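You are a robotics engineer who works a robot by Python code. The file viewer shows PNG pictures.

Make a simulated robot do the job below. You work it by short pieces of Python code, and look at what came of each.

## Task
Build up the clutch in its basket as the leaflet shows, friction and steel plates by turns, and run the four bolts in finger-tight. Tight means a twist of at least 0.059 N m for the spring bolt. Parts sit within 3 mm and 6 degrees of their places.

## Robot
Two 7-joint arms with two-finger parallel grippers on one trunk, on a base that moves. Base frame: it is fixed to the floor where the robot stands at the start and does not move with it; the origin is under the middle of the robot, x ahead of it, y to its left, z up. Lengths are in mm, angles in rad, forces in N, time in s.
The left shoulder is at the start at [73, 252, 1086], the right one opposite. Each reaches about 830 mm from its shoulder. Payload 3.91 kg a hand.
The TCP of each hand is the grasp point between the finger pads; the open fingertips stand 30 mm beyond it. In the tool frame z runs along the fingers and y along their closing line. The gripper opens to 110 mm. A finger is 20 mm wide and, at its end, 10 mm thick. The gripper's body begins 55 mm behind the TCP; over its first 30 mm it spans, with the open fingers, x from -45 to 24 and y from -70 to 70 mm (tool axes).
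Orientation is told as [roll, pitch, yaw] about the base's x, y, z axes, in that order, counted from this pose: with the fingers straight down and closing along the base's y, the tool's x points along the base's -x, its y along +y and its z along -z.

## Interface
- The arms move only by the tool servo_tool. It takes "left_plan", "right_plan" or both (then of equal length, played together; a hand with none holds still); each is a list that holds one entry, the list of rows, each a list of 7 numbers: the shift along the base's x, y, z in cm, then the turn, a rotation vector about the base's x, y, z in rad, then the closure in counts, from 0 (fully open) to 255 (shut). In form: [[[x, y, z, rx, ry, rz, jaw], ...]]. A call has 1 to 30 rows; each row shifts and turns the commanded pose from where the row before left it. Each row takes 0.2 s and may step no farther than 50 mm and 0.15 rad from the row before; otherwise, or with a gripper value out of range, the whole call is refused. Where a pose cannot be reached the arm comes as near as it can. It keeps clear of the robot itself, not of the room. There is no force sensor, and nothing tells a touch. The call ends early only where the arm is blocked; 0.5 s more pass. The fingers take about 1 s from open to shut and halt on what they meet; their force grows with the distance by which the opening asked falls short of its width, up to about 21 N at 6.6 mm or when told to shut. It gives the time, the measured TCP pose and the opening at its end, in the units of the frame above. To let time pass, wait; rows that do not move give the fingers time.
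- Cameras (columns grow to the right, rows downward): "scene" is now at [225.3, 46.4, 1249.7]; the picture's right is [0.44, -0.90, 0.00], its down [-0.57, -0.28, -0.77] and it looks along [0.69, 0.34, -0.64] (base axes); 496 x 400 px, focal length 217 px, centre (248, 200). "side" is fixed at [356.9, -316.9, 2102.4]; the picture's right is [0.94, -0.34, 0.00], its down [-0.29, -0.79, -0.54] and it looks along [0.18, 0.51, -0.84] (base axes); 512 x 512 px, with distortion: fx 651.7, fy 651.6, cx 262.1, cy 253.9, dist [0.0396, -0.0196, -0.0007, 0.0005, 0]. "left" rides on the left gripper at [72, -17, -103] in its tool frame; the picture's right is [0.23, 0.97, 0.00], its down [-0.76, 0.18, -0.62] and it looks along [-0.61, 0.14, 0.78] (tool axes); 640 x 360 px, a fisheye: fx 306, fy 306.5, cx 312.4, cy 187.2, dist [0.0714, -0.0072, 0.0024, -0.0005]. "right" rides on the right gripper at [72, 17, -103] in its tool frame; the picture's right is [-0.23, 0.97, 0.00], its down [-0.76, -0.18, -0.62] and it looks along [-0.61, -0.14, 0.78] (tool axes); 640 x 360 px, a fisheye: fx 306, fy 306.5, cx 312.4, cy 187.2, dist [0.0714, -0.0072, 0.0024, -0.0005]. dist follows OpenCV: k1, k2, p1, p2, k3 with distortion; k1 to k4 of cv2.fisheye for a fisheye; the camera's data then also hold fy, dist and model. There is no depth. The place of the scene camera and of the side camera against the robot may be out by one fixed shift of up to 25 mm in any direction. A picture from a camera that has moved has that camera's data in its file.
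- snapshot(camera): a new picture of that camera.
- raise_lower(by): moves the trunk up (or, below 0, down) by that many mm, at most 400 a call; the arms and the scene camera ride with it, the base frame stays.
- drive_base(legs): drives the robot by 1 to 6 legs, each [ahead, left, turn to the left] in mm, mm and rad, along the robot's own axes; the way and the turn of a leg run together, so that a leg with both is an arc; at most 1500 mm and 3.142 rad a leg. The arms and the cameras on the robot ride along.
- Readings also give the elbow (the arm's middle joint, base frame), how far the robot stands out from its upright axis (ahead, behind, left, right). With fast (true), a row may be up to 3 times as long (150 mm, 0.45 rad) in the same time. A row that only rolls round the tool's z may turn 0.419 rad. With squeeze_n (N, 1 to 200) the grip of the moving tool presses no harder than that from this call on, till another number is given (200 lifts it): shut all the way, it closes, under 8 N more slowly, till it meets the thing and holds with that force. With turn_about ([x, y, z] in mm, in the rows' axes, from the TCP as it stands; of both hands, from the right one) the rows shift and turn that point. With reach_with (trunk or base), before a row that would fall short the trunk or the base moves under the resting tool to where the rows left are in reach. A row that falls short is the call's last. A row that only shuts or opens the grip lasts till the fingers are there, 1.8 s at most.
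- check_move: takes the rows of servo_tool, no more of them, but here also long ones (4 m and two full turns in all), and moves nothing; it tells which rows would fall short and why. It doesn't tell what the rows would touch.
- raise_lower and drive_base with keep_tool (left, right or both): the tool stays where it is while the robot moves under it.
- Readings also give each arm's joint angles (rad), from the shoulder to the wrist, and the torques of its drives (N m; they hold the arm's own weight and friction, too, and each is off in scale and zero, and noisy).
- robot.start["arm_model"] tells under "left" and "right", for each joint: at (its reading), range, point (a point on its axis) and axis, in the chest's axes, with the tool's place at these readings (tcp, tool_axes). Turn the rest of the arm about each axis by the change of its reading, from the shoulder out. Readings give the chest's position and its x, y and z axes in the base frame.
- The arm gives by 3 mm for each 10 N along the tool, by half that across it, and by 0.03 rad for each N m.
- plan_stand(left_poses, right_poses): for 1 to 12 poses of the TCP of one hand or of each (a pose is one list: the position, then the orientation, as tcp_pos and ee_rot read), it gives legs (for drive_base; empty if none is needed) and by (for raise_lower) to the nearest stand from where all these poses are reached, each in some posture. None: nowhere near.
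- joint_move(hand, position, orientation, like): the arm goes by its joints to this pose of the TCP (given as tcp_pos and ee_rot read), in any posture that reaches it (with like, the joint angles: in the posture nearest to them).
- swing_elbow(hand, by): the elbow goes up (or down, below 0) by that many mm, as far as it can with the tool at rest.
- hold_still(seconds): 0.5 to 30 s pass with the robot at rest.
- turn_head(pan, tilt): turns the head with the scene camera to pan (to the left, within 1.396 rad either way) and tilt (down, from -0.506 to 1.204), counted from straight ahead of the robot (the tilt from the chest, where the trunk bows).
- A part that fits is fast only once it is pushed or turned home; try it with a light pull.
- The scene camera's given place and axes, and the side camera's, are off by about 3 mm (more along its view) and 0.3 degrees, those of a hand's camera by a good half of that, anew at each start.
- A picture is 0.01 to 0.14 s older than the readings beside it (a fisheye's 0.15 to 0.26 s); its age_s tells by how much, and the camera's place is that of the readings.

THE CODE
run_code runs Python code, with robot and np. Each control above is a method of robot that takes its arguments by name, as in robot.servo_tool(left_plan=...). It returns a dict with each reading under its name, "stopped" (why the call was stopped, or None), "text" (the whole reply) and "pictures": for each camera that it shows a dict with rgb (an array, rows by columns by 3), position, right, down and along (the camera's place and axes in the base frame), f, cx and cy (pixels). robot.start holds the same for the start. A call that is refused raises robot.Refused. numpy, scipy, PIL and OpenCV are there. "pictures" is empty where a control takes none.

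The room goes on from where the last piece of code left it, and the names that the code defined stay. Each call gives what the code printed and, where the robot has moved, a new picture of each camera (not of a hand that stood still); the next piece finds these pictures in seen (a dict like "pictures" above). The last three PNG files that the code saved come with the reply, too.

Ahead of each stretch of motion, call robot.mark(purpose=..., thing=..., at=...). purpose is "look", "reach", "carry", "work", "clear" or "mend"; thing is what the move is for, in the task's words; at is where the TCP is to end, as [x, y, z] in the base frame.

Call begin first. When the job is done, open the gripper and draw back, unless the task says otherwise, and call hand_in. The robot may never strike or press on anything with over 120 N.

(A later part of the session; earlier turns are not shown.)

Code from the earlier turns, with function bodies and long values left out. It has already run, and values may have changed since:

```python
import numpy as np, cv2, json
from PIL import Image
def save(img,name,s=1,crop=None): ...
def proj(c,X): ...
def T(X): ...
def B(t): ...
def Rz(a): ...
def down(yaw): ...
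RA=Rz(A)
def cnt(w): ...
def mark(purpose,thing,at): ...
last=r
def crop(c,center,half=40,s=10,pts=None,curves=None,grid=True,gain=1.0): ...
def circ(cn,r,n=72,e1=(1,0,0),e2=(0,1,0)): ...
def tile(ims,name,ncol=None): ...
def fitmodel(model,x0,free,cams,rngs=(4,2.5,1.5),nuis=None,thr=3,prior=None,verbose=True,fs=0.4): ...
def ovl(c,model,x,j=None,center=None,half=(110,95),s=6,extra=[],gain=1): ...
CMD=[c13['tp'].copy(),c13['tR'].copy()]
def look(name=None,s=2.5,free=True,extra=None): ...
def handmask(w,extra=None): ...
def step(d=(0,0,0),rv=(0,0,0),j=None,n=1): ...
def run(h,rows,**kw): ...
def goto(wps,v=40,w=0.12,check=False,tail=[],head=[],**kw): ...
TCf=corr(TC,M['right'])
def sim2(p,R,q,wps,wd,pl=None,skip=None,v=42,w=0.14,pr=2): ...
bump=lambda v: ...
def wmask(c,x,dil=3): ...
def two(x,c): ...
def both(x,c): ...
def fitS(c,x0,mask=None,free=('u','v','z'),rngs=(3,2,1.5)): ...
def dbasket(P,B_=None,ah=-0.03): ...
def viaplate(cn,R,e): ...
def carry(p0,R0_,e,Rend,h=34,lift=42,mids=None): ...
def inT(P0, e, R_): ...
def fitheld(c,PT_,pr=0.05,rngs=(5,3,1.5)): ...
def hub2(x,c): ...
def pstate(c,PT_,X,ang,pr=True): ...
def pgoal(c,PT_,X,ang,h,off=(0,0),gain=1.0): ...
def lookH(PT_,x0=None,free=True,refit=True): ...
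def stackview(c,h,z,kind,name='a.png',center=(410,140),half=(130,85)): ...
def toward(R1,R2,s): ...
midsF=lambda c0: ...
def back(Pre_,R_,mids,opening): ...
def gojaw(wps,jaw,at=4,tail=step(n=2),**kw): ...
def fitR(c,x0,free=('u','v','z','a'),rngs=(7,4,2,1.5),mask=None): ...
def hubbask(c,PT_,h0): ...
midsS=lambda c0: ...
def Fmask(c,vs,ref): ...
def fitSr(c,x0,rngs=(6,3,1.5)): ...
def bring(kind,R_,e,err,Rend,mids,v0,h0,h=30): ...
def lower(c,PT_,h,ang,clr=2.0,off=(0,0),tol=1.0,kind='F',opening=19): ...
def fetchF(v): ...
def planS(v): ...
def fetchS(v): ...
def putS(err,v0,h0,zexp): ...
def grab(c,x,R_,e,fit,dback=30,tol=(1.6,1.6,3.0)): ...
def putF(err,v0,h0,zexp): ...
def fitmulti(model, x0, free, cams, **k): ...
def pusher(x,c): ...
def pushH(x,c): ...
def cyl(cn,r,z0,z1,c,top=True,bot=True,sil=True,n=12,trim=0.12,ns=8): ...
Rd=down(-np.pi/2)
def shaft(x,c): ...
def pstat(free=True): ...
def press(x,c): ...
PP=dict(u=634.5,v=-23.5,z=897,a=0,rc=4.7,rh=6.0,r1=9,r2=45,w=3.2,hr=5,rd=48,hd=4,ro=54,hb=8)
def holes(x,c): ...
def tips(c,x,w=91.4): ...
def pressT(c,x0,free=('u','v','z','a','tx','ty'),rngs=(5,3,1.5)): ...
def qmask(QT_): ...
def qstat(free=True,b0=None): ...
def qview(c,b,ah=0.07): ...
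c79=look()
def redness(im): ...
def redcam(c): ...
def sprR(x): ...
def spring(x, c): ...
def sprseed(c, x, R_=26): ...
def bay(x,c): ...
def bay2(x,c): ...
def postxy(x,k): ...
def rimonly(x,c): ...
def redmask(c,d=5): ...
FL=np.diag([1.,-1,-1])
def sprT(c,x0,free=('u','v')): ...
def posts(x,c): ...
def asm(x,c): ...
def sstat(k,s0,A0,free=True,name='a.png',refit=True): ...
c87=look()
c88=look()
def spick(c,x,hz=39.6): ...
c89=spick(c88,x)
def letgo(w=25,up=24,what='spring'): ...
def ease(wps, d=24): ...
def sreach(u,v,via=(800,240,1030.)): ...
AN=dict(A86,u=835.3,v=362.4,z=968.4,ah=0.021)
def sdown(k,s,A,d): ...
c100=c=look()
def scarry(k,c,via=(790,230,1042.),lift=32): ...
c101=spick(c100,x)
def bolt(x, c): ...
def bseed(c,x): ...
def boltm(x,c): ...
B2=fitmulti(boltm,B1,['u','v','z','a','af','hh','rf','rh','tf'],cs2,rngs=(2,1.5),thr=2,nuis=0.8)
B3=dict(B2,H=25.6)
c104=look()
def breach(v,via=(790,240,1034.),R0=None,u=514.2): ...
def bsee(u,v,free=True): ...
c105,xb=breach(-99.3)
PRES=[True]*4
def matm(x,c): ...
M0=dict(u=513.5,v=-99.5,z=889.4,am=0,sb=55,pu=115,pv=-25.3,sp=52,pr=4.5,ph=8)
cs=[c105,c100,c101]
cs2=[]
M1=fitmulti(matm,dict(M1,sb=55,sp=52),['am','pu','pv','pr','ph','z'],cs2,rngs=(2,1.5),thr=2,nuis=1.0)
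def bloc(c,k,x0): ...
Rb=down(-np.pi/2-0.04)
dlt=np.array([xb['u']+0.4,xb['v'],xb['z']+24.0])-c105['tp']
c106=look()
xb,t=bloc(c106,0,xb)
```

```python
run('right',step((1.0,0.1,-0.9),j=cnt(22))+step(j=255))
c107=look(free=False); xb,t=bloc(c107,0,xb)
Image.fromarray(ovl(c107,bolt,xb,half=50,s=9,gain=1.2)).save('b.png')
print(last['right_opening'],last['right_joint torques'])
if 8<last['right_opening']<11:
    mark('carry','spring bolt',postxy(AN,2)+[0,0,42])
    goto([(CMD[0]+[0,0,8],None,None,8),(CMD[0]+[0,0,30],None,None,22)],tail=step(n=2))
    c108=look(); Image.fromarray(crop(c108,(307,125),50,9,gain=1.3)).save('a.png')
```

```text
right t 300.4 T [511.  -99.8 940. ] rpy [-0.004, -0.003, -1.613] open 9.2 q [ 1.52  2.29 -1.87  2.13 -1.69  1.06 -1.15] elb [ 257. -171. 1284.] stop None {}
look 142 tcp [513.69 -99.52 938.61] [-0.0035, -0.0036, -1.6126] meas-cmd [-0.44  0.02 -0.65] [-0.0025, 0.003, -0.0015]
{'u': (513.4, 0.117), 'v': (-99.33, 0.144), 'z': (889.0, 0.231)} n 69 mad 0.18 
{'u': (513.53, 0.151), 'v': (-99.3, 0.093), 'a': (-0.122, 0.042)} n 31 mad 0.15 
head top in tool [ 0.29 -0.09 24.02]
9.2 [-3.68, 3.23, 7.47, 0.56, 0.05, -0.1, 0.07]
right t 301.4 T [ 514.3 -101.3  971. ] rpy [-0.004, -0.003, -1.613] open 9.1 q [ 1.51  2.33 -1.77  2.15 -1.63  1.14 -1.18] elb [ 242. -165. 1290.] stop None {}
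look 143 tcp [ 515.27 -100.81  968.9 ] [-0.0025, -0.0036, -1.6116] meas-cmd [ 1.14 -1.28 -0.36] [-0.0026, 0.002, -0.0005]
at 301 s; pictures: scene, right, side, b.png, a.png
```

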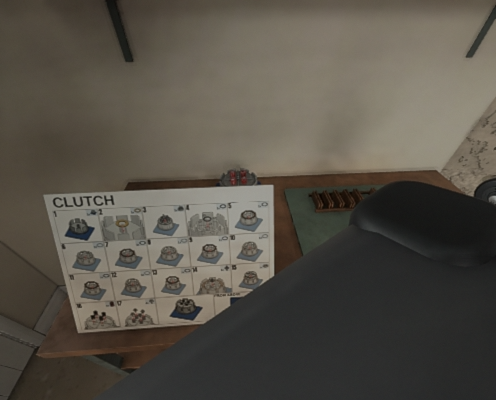

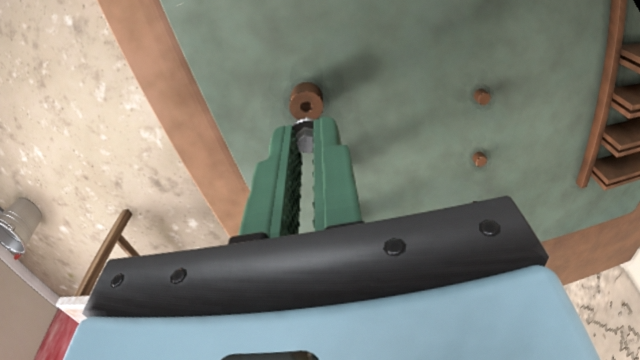

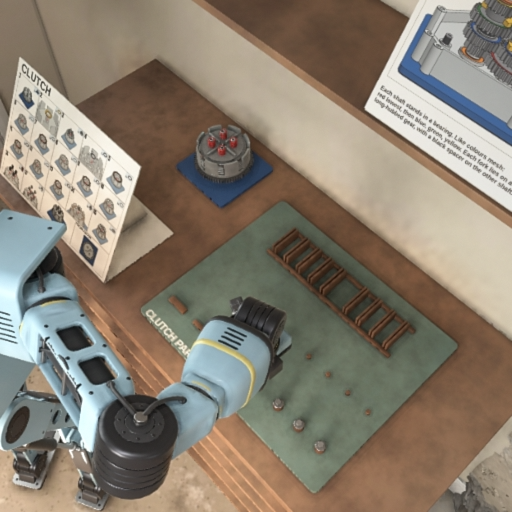

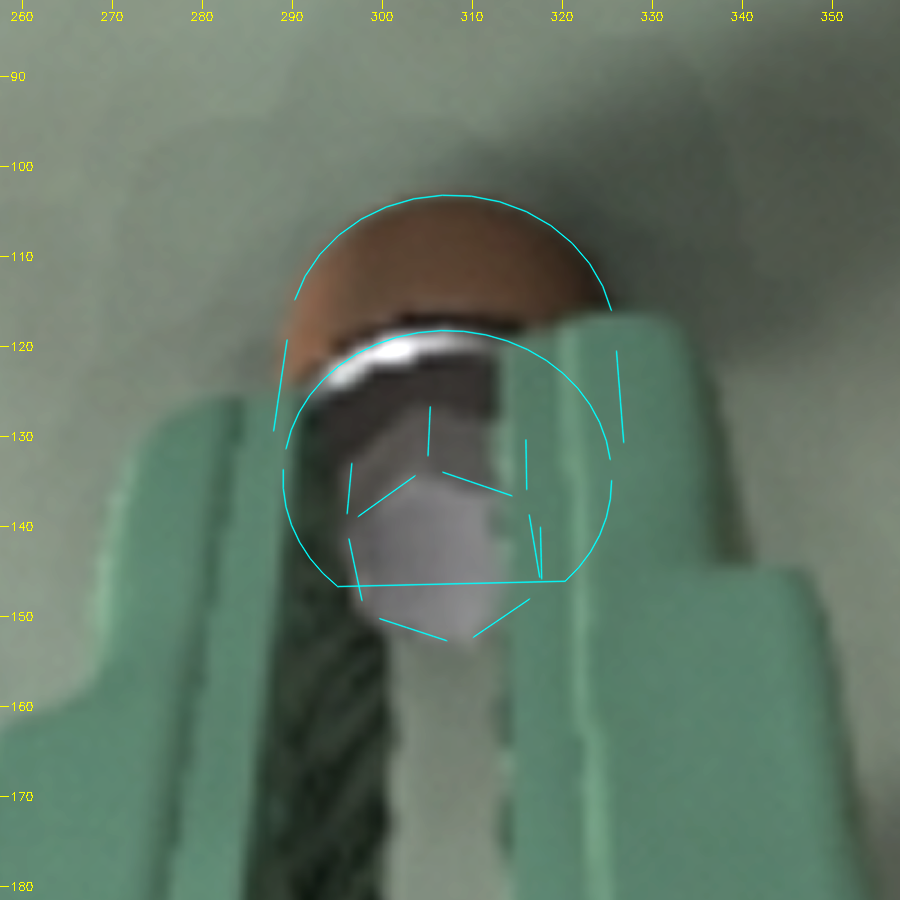

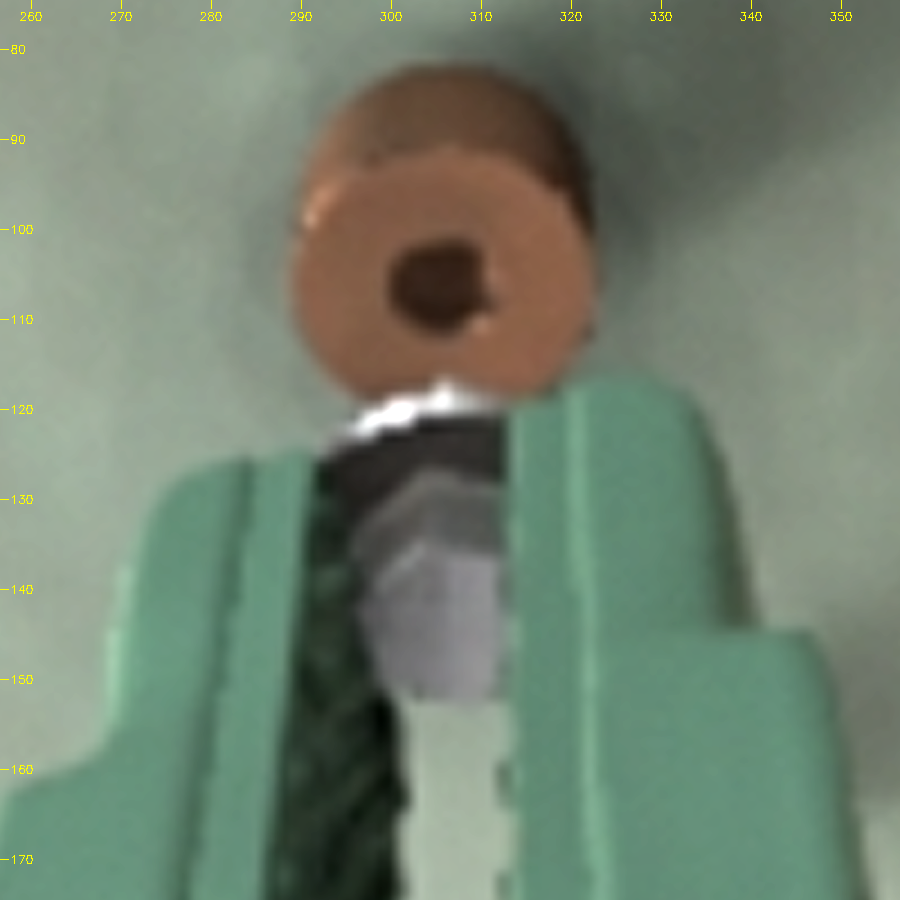

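```python
PRES[0]=False
tb=t.copy()
for L in (10,12,14,15,16): print(L,proj(TCf,[[tb[0]+2.7,tb[1],tb[2]+9.3+L]]).round(1))
Y0=0.62
goal=postxy(AN,2)+[0,0,24+9.3+15+5]
R1=down(Y0)
wps=[(np.array([780,230,1052.]),toward(CMD[1],R1,0.8),None,42),(goal+[-5,-16,5],R1,None,40),(goal+[-1,-3,2],R1,None,20),(goal,R1,None,20)]
sim2(CMD[0],CMD[1],last['right_joint angles'],wps,10,pr=3)
goto(wps,w=0.14,check=True)
```

```text
10 [[306.2 120.9]]
12 [[306.3 119.2]]
14 [[306.3 117.6]]
15 [[306.4 116.8]]
16 [[306.4 116.1]]
   0 [526. -86. 973.] [ 1.51  2.29 -1.74  2.16 -1.64  1.16 -1.2 ] 0.0 {'rack': 186, 'walls': 174, 'bask': 398, 'leaf': 162, 'table': 52, 'wall': 348}
   3 [588.  -9. 992.] [ 1.51  2.04 -1.6   2.17 -1.62  1.28 -1.35] 0.0 {'rack': 148, 'walls': 136, 'bask': 319, 'leaf': 162, 'table': 70, 'wall': 275}
   6 [ 649.   68. 1011.] [ 1.54  1.75 -1.48  2.07 -1.61  1.41 -1.59] 0.0 {'rack': 122, 'walls': 90, 'bask': 232, 'leaf': 144, 'table': 89, 'wall': 216}
   9 [ 711.  145. 1031.] [ 1.58  1.46 -1.41  1.87 -1.61  1.54 -1.91] 0.0 {'rack': 116, 'walls': 81, 'bask': 161, 'leaf': 105, 'table': 108, 'wall': 171}
   12 [ 773.  221. 1050.] [ 1.65  1.16 -1.39  1.59 -1.62  1.63 -2.32] 0.0 {'rack': 156, 'walls': 124, 'bask': 88, 'leaf': 103, 'table': 128, 'wall': 117}
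   15 [ 807.  311. 1045.] [ 1.68  0.87 -1.41  1.31 -1.66  1.63 -2.72] 0.0 {'rack': 186, 'walls': 190, 'bask': 32, 'leaf': 122, 'table': 126, 'wall': 63}
   17 [ 818.  344. 1038.] [ 1.68  0.76 -1.42  1.19 -1.67  1.62 -2.82] 0.0 {'rack': 189, 'walls': 227, 'bask': 24, 'leaf': 105, 'table': 120, 'wall': 50}
  min {'rack': 114, 'walls': 79, 'bask': 24, 'leaf': 100, 'table': 52, 'wall': 50} rows 18
18 every row is in reach
at 301 s; pictures: scene, side
```

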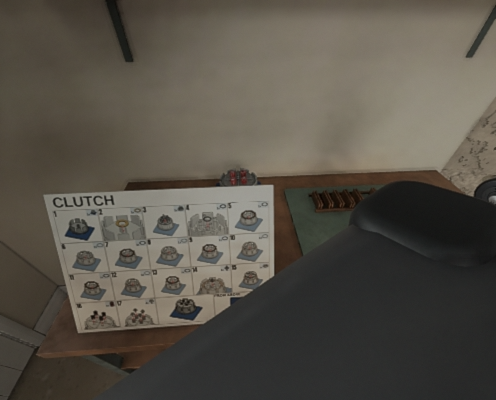

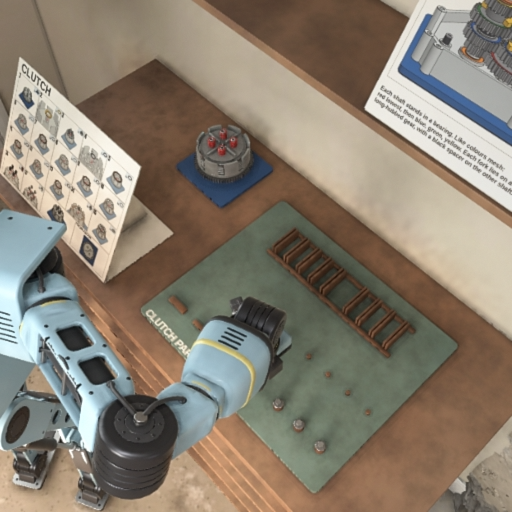

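```python
Y0=0.56; R1=down(Y0)
def bcarry(k,Y,via=(780,230,1052.),pre=[]):
    R1=down(Y); goal=postxy(AN,k)-R1@np.array([tb[0],tb[1]-0.2,0])+[0,0,tb[2]+9.3+14.5+5.5]
    wps=pre+[(np.array(via,float),toward(CMD[1],R1,0.8),None,42),(goal+[-5,-16,5],R1,None,40),(goal+[-1,-3,2],R1,None,20),(goal,R1,None,20)]
    goto(wps,w=0.14,tail=step(n=2))
bcarry(2,Y0)
c109=look(); save(c109['rgb'][0:260,150:470],'a.png',5)
```

```text
right t 305.4 T [ 815.9  346.1 1040.9] rpy [0.002, 0.002, 0.552] open 9.1 q [ 1.68  0.76 -1.42  1.2  -1.67  1.62 -2.73] elb [ 616.  111. 1219.] stop None {}
look 144 tcp [ 813.91  346.51 1040.57] [0.0014, 0.0028, 0.5548] meas-cmd [-4.19  1.75  2.06] [-0.0003, 0.0032, -0.0052]
at 305 s; pictures: scene, right, side, a.png
```

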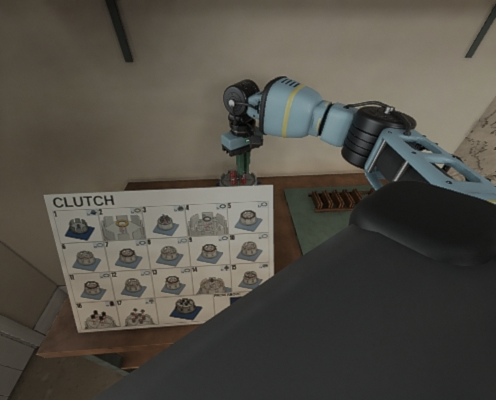

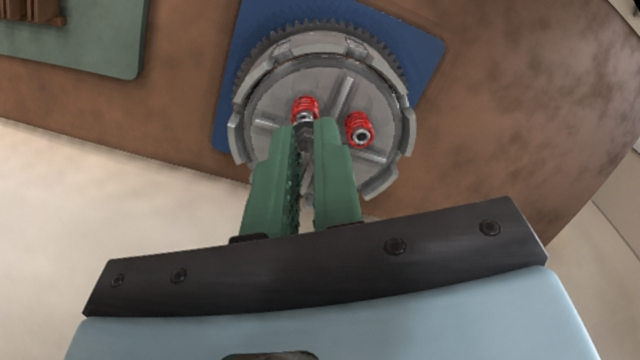

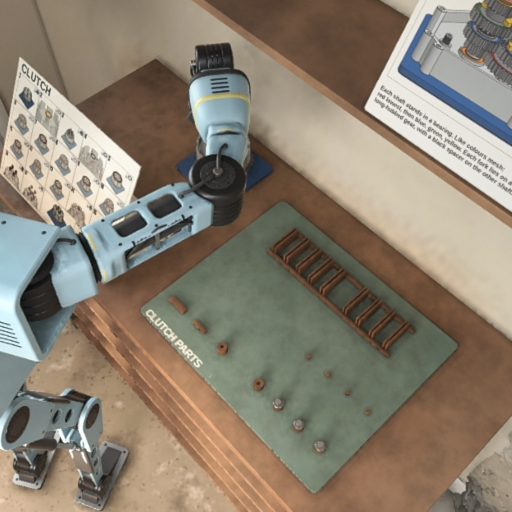

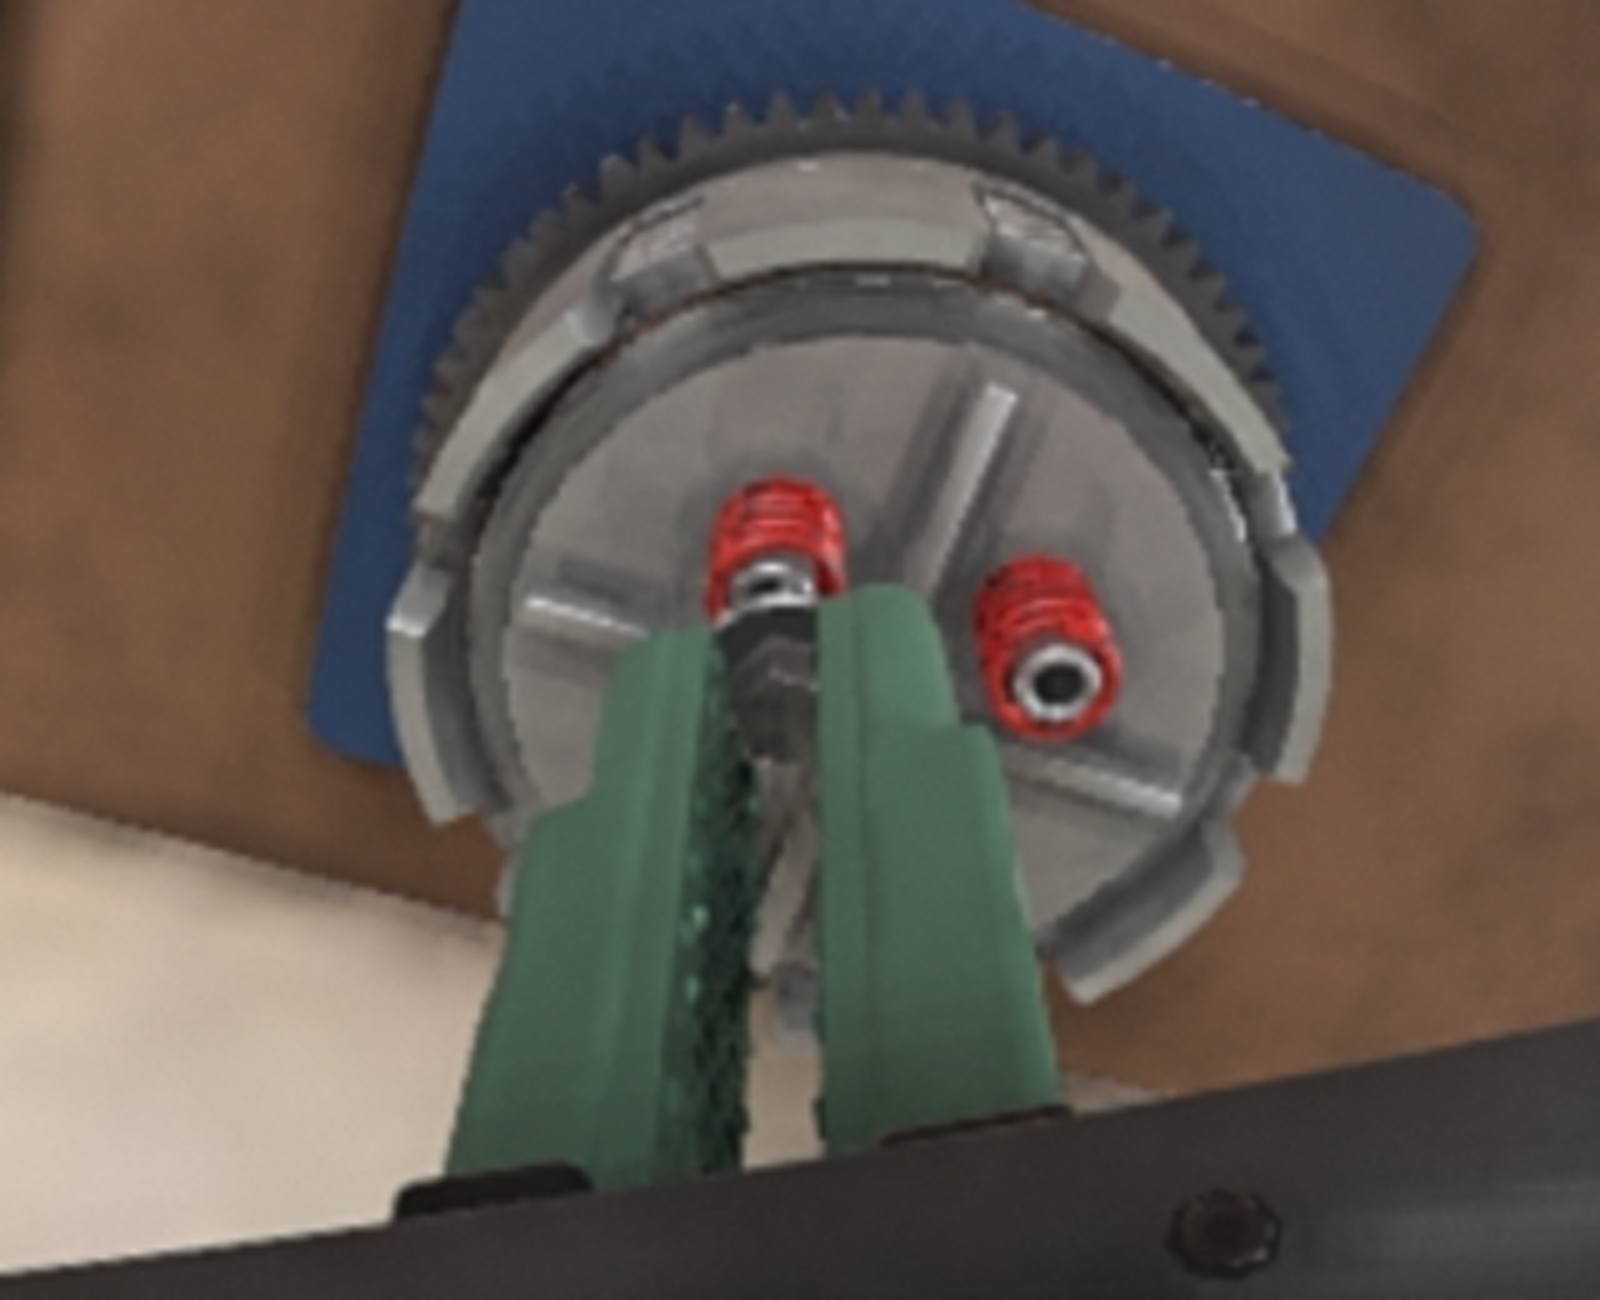

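```python
LB=9.3+14.5
def boltTmodel(t_,a=0.):
    # bolt in the tool frame (head top at t_), for drawing
    x=dict(B3,u=t_[0],v=t_[1],z=t_[2],R=FL,a=a+np.pi/2,hold=0); L=[(k[0] if isinstance(k,tuple) else k) for k in bolt(x,TCf)]
    return L+[circ(np.array(t_)+[0,0,LB],2.9,20)]
def bmask(c,t_,done=()):
    m=handmask(c['open'])
    P=np.vstack([circ(np.array(t_)+[0,0,z],r,20) for z,r in((0,6),(8,9.4),(9.3,9.4),(LB,3))]); h=np.zeros_like(m); cv2.fillConvexPoly(h,cv2.convexHull(proj(TCf,P).round().astype(np.int32)),1)
    return np.maximum(np.maximum(m,cv2.dilate(h,np.ones((3,3),np.uint8))),cv2.dilate((redcam(c)['rgb'][...,0]>150).astype(np.uint8),np.ones((3,3),np.uint8)))
def afit(c,A0,t_,free=('u','v','z','ah'),rngs=(7,4,2,1.5)):
    c['mask']=bmask(c,t_); return fitmodel(asm,dict(A0),list(free),[c],rngs=rngs,thr=2)
def bshow(c,A,t_,name='a.png',half=(110,95),s=6,center=(315,115)):
    Image.fromarray(ovl(c,asm,A,center=center,half=half,s=s,gain=1.2,extra=[k_@c['tR'].T+c['tp'] for k_ in boltTmodel(t_)])).save(name)
c=c109
A=afit(c,AN,tb); A2=fitmodel(asm,dict(A),['u','v','z','ah','pu','pv','pa','bu','bv'],[c],rngs=(2,1.5),thr=2,prior={'ah':(0.024,0.003)})
for a_ in (A,A2):
    tip=c['tp']+c['tR']@(tb+[0,0,LB]); d=tip-postxy(a_,2); print('tip - post',d.round(2),'in tool',(c['tR'].T@d).round(2))
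bshow(c,A,tb); bshow(c,A,tb,'b.png',half=(50,40),s=16,center=(325,128))
```

```text
{'u': (834.23, 0.056), 'v': (363.55, 0.045), 'z': (969.16, 0.128), 'ah': (0.029, 0.002)} n 324 mad 0.24 
{'u': (833.61, 0.137), 'v': (363.06, 0.134), 'z': (969.24, 0.129), 'ah': (0.022, 0.004), 'pu': (0.669, 0.14), 'pv': (0.056, 0.142), 'pa': (-0.03, 0.005), 'bu': (0.961, 0.145), 'bv': (-0.301, 0.141)} n 334 mad 0.21 
tip - post [-3.53  0.9   6.79] in tool [ 2.54  2.63 -6.78]
tip - post [-2.76  1.26  6.72] in tool [ 1.71  2.53 -6.71]
at 305 s; pictures: a.png, b.png
```

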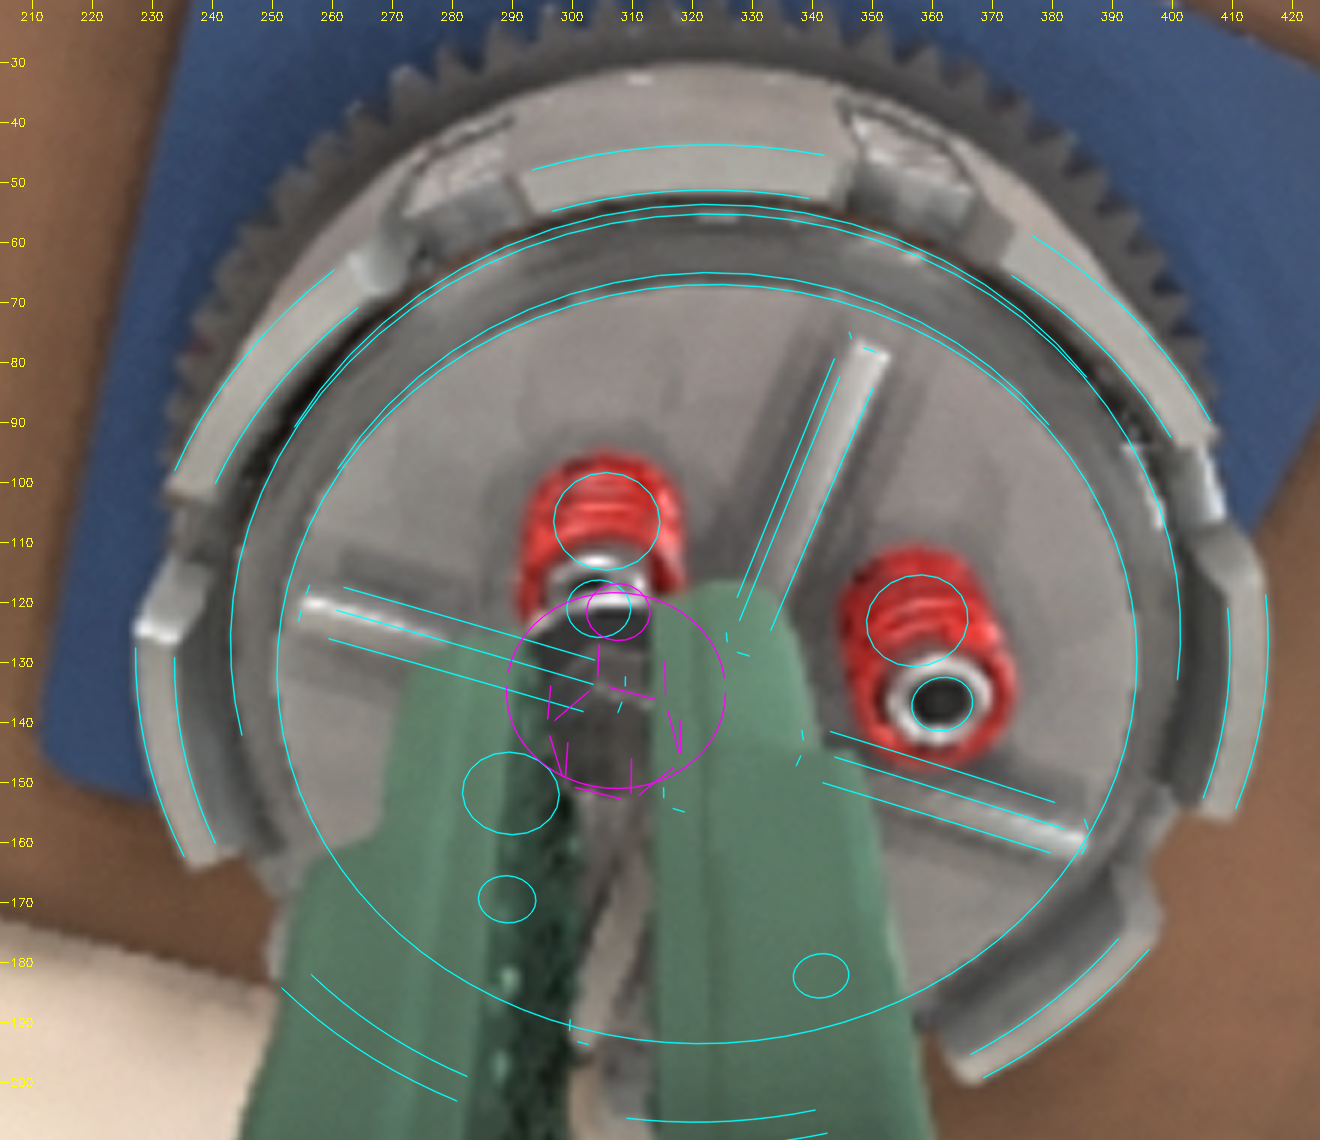

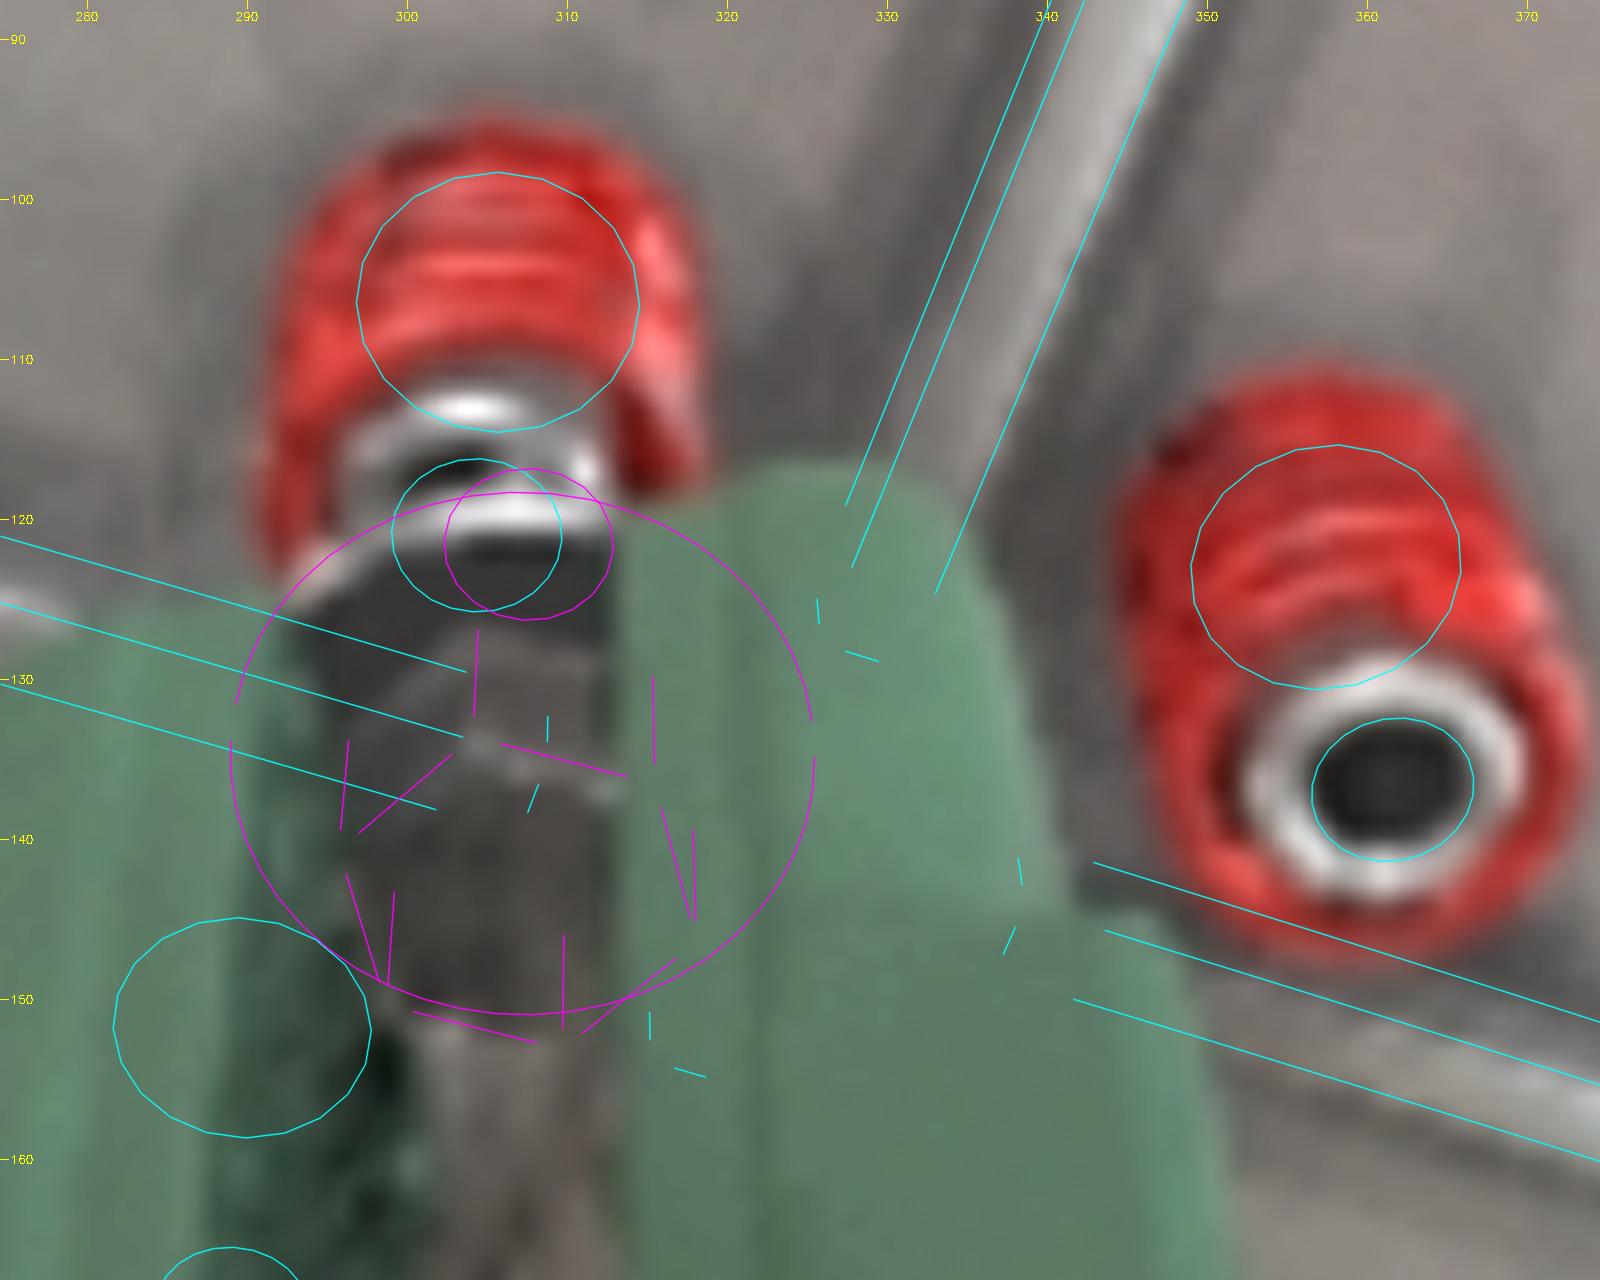

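```python
c104['mask']=np.maximum(handmask(c104['open']),cv2.dilate((redcam(c104)['rgb'][...,0]>150).astype(np.uint8),np.ones((3,3),np.uint8)))
c87['mask']=np.maximum(handmask(c87['open']),cv2.dilate((redcam(c87)['rgb'][...,0]>150).astype(np.uint8),np.ones((3,3),np.uint8)))
def asm(x,c):
    p=press(dict(PP,u=x['u']+x['pu'],v=x['v']+x['pv'],z=x['z']-x['hz'],a=x['ah']+x['pa']),c)
    return posts(x,c)+p[5:]+rimonly(dict(u=x['u']+x['bu'],v=x['v']+x['bv'],z=x['z'],a=x['ab']),c)
cs2=[]
for c in (c104,c87,c109,c109):
    a=fitmodel(asm,dict(AN),['u','v','z'],[c],rngs=(7,4,2,1.5),thr=2)
    c2=dict(c); c2['rgb']=c['rgb'].copy(); c2['position']=c['position']+np.array([AN[k]-a[k] for k in 'uvz']); cs2.append(c2)
AJ=fitmulti(asm,AN,['u','v','z','ah','hp','pi','pu','pv','pa','hz','bu','bv'],cs2,rngs=(2,1.5),thr=2,nuis=1.0)
AJ.pop('_d'); AJ['hp']+=0.5; AJ['dz']=0.7
c=c109; A=afit(c,AJ,tb,free=('u','v','z'))
tip=c['tp']+c['tR']@(tb+[0,0,LB]); d=tip-postxy(A,2); print('tip - post',d.round(2),'in tool',(c['tR'].T@d).round(2))
bshow(c,A,tb,'b.png',half=(50,40),s=12,center=(325,128))
```

```text
{'u': (835.35, 0.033), 'v': (362.96, 0.05), 'z': (969.83, 0.103)} n 402 mad 0.25 
{'u': (834.07, 0.032), 'v': (362.63, 0.036), 'z': (970.49, 0.089)} n 455 mad 0.24 
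{'u': (834.21, 0.057), 'v': (363.54, 0.045), 'z': (969.14, 0.129)} n 334 mad 0.26 
{'u': (834.21, 0.057), 'v': (363.54, 0.045), 'z': (969.14, 0.129)} n 334 mad 0.26 
{'u': (835.3, 0.518), 'v': (362.4, 0.521), 'z': (968.4, 0.514), 'ah': (0.021, 0.002), 'hp': (16.8, 0.167), 'pi': (3.048, 0.029), 'pu': (0.064, 0.059), 'pv': (-0.354, 0.081), 'pa': (-0.035, 0.002), 'hz': (3.241, 0.099), 'bu': (0.301, 0.063), 'bv': (-0.839, 0.085)} n 1523 mad 0.25 [[0.0, 0.0, 0.0], [0.0, 0.0, 0.0], [0.0, 0.0, 0.0], [0.0, 0.0, 0.0]]
{'u': (834.21, 0.057), 'v': (363.54, 0.045), 'z': (969.14, 0.129)} n 334 mad 0.26 
tip - post [-3.36  0.77  6.32] in tool [ 2.47  2.43 -6.31]
at 305 s; pictures: b.png
```

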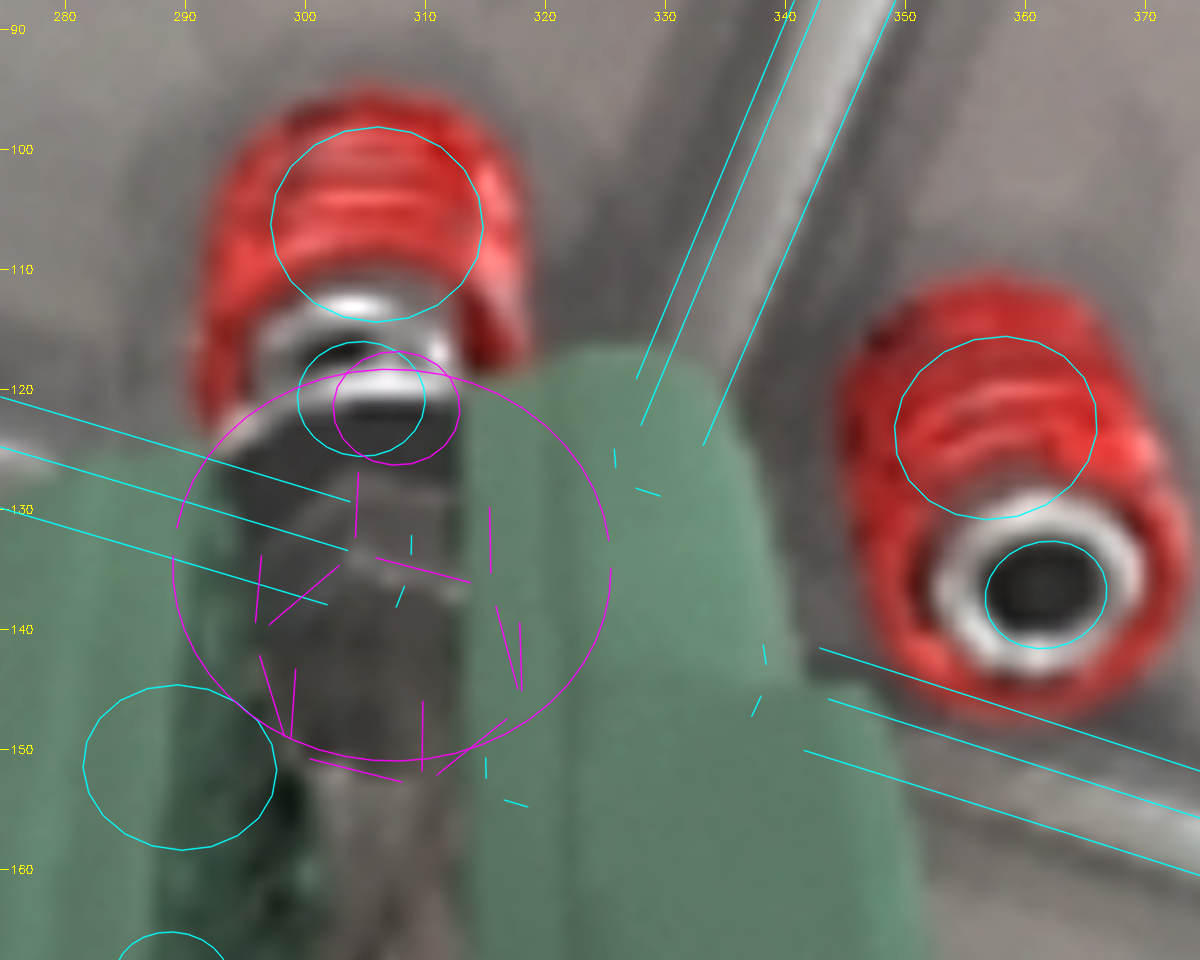

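```python
cs2=[]
for c in (c79,c87,c109,c109):
    a=fitmodel(asm,dict(AN),['u','v','z'],[c],rngs=(7,4,2,1.5),thr=2,verbose=False)
    c2=dict(c); c2['rgb']=c['rgb'].copy(); c2['position']=c['position']+np.array([AN[k]-a[k] for k in 'uvz']); cs2.append(c2)
AJ=fitmulti(asm,AN,['u','v','z','ah','hp','pi','pu','pv','pa','hz','bu','bv'],cs2,rngs=(2,1.5),thr=2,nuis=1.0)
AJ.pop('_d'); AJ['hp']+=0.5; AJ['dz']=0.7
c=c109; A=afit(c,AJ,tb,free=('u','v','z'))
tip=c['tp']+c['tR']@(tb+[0,0,LB]); d=tip-postxy(A,2); print('tip - post',d.round(2),'in tool',(c['tR'].T@d).round(2))
bshow(c,A,tb,'b.png',half=(50,40),s=12,center=(325,128))
```

```text
{'u': (835.25, 0.516), 'v': (362.19, 0.519), 'z': (968.34, 0.513), 'ah': (0.02, 0.002), 'hp': (16.26, 0.129), 'pi': (3.049, 0.027), 'pu': (0.203, 0.051), 'pv': (-0.123, 0.061), 'pa': (-0.031, 0.002), 'hz': (3.251, 0.09), 'bu': (0.441, 0.058), 'bv': (-0.53, 0.066)} n 1683 mad 0.25 [[0.0, -0.1, 0.0], [-0.2, -0.1, 0.1], [0.2, 0.0, -0.0], [0.2, 0.0, -0.0]]
{'u': (834.08, 0.056), 'v': (363.27, 0.044), 'z': (969.19, 0.124)} n 335 mad 0.23 
tip - post [-3.22  1.02  6.8 ] in tool [ 2.22  2.58 -6.79]
at 305 s; pictures: b.png
```

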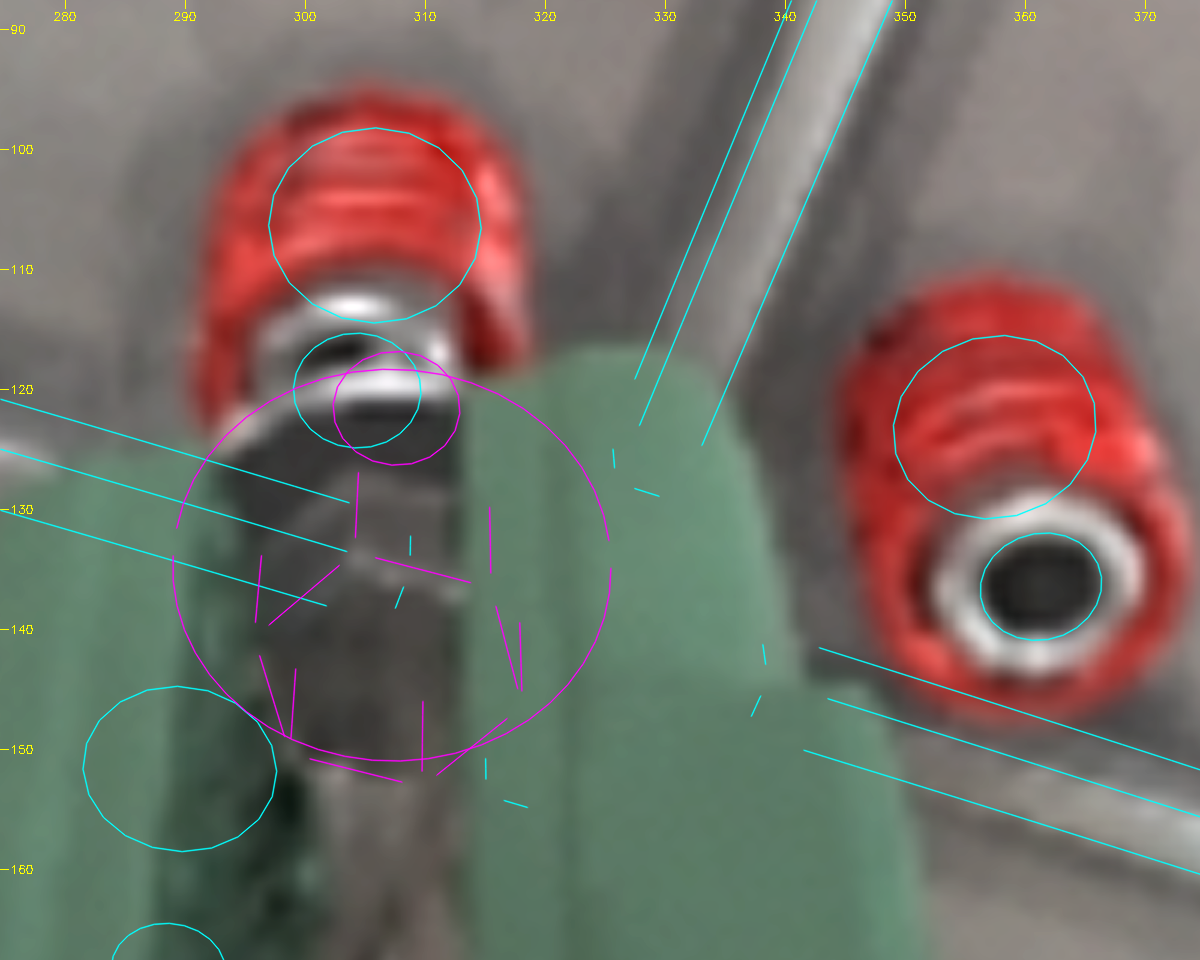

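```python
tb=np.array([0.29,-0.3,24.02])
def bstat(k,A0,free=True,name='b.png',fr=('u','v','z','ah')):
    c=look(free=free); A=afit(c,A0,tb,free=fr)
    tip=c['tp']+c['tR']@(tb+[0,0,LB]); d=tip-postxy(A,k); print('tip - post',d.round(2),'torques',last['right_joint torques'],'opening',last['right_opening'])
    if name: bshow(c,A,tb,name,half=(60,45),s=10,center=(315,130))
    return c,A,d
goto([(CMD[0]+[1.7,-0.5,-4.2],None,None,6)],tail=step(n=2))
c110,A,d=bstat(2,A,fr=('u','v','z'))
```

```text
Traceback (most recent call last):
  File "code38", line 13, in run
    brief(last,h); return last
    ~~~~~^^^^^^^^
  File "code9", line 4, in brief
    p,R=pose(h,rd)
        ~~~~^^^^^^
  File "code8", line 10, in pose
    return T(np.array(rd[h+'_tcp_pos'])),RA.T@Rrpy(rd[h+'_ee_rot'])
           ~^^^^^^^^^^^^^^^^^^^^^^^^^^^^
  File "code4", line 6, in T
    X=np.array(X,float); return np.array([X[...,0]*np.cos(A)+X[...,1]*np.sin(A),-X[...,0]*np.sin(A)+X[...,1]*np.cos(A),X[...,2]]).T
                                                   ~~~~~~^^^
TypeError: loop of ufunc does not support argument 0 of type dict which has no callable cos method
at 306 s; pictures: scene, right, side
```

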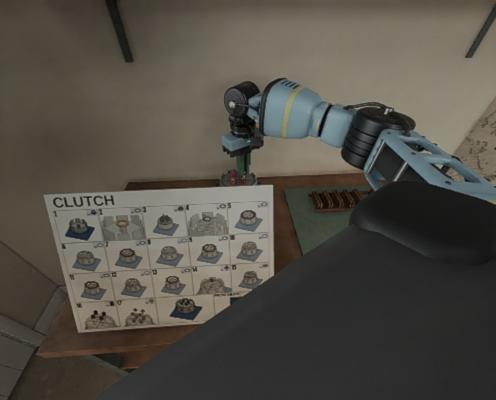

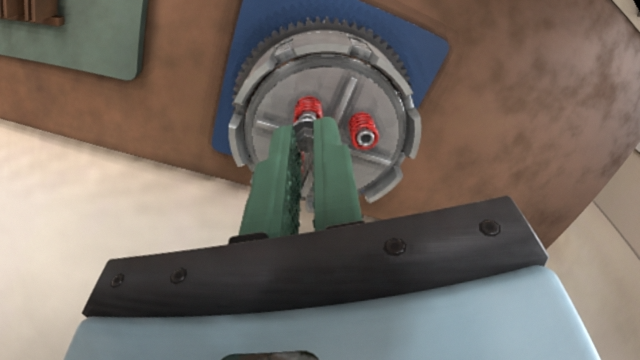

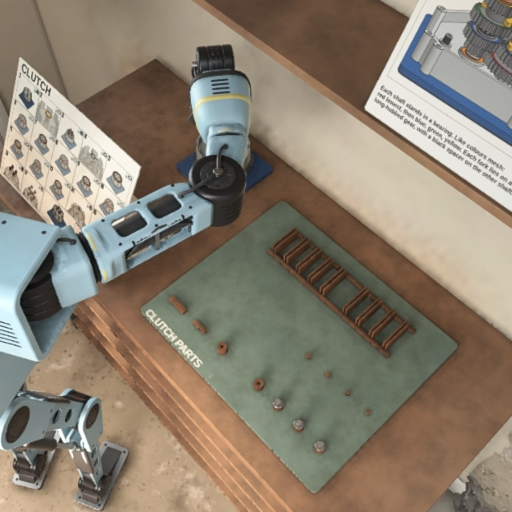

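```python
Ac=A; A=0.41
assert np.allclose(RA,Rz(A))
import types,dis
used={}
def names(co):
    s={i.argval for i in dis.get_instructions(co) if i.opname in('LOAD_GLOBAL','LOAD_NAME')}
    for k_ in co.co_consts:
        if isinstance(k_,types.CodeType): s|=names(k_)
    return s
seen_=set(); st=['goto','gojaw','run','look','fitmodel','fitmulti','ovl','mark','sim2','asm','bolt','matm','handmask','bloc','afit','bshow','bstat','onz','tcam','step','bsee']
while st:
    n=st.pop()
    if n in seen_ or n not in globals(): continue
    seen_.add(n); f=globals()[n]
    if isinstance(f,types.FunctionType) and f.__globals__ is globals(): st+=list(names(f.__code__))
print({n:type(globals()[n]).__name__ for n in seen_ if not isinstance(globals()[n],(types.FunctionType,types.ModuleType,type))})
print(CMD[0],T(last['right_tcp_pos']))
```

```text
{'R0': 'ndarray', 'BC': 'ndarray', 'ARM': 'dict', 'KNOWN': 'set', 'JAW': 'dict', 'B3': 'dict', 'TCf': 'dict', 'last': 'dict', 'A': 'float', 'PRES': 'list', 'PP': 'dict', 'OFF': 'ndarray', 'M1': 'dict', 'RA': 'ndarray', 'FL': 'ndarray', 'cp': 'ndarray', 'HIST': 'list', 'BS': 'dict', 'RCT': 'ndarray', 'RACK': 'dict', 'robot': 'Robot', '_CL': 'list', 'M': 'dict', 'LB': 'float', 'cr': 'ndarray', 'tb': 'ndarray', 'CMD': 'list', 'sh': 'ndarray'}
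[ 818.75  344.69 1034.83] [ 816.54  346.11 1036.2 ]
at 306 s; pictures: none, as the robot has not moved
```

```python
c110,Ac,d=bstat(2,Ac,fr=('u','v','z'))
```

```text
look 145 tcp [ 816.14  346.45 1035.53] [0.0027, 0.0046, 0.555] meas-cmd [-2.6   1.75  0.69] [-0.0, 0.0047, -0.004]
{'u': (834.4, 0.052), 'v': (364.59, 0.042), 'z': (968.39, 0.116)} n 333 mad 0.19 
tip - post [-1.29 -0.52  2.56] torques [19.57, 1.1, 8.21, 0.53, 0.01, -0.1, 0.08] opening 9.1
at 306 s; pictures: b.png
```

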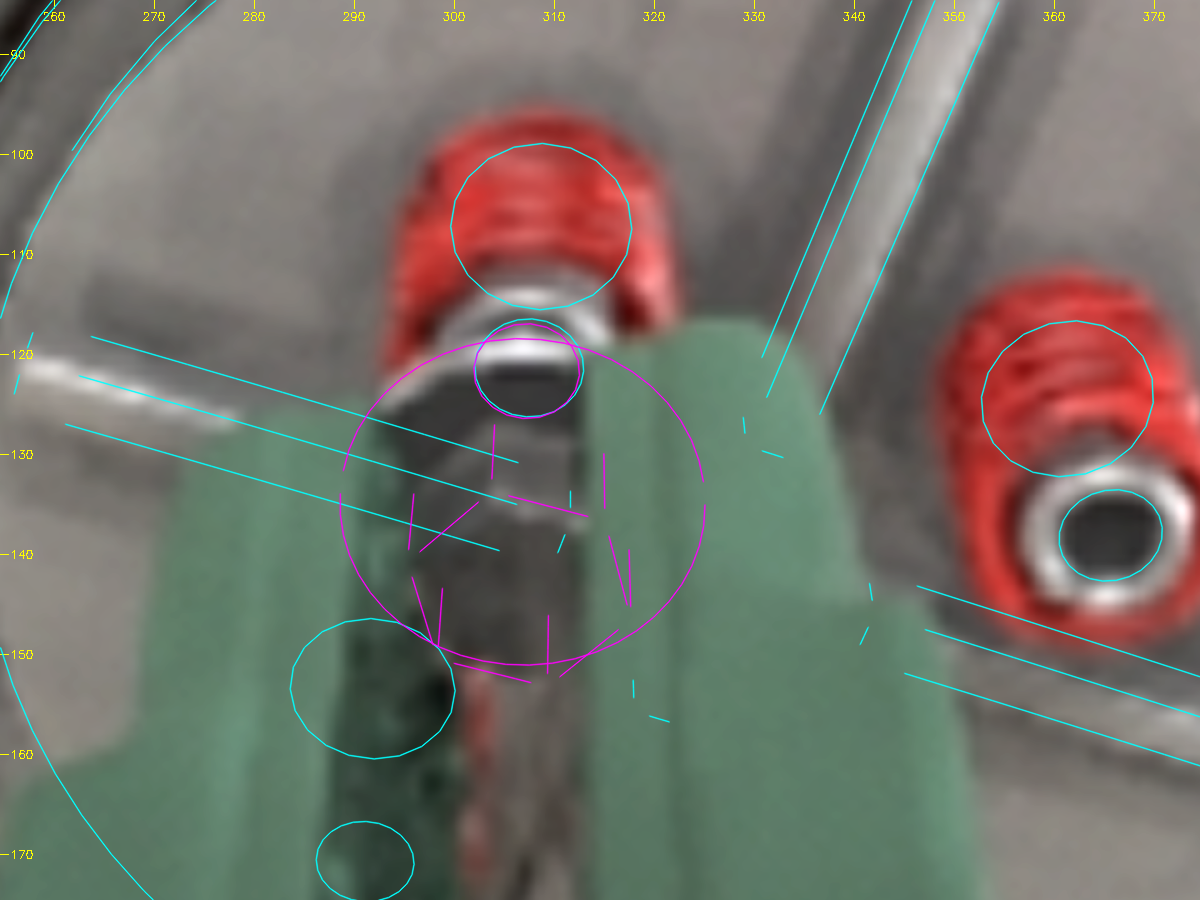

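```python
goto([(CMD[0]+[1.15,0.3,-1.2],None,None,6)],tail=step(n=2))
c111,Ac,d=bstat(2,Ac,fr=('u','v','z'))
```

```text
right t 306.8 T [ 818.1  346.9 1034. ] rpy [0.002, 0.004, 0.553] open 9.1 q [ 1.67  0.76 -1.42  1.18 -1.67  1.61 -2.75] elb [ 617.  115. 1217.] stop None {}
look 146 tcp [ 818.62  348.12 1034.49] [0.0035, 0.0022, 0.5544] meas-cmd [-0.63  2.69  0.68] [0.0019, 0.0022, -0.0038]
{'u': (835.18, 0.051), 'v': (365.68, 0.044), 'z': (968.54, 0.116)} n 334 mad 0.22 
tip - post [0.49 0.15 1.36] torques [19.41, 0.11, 7.79, 0.79, 0.07, -0.05, 0.02] opening 9.1
at 307 s; pictures: scene, side, b.png
```

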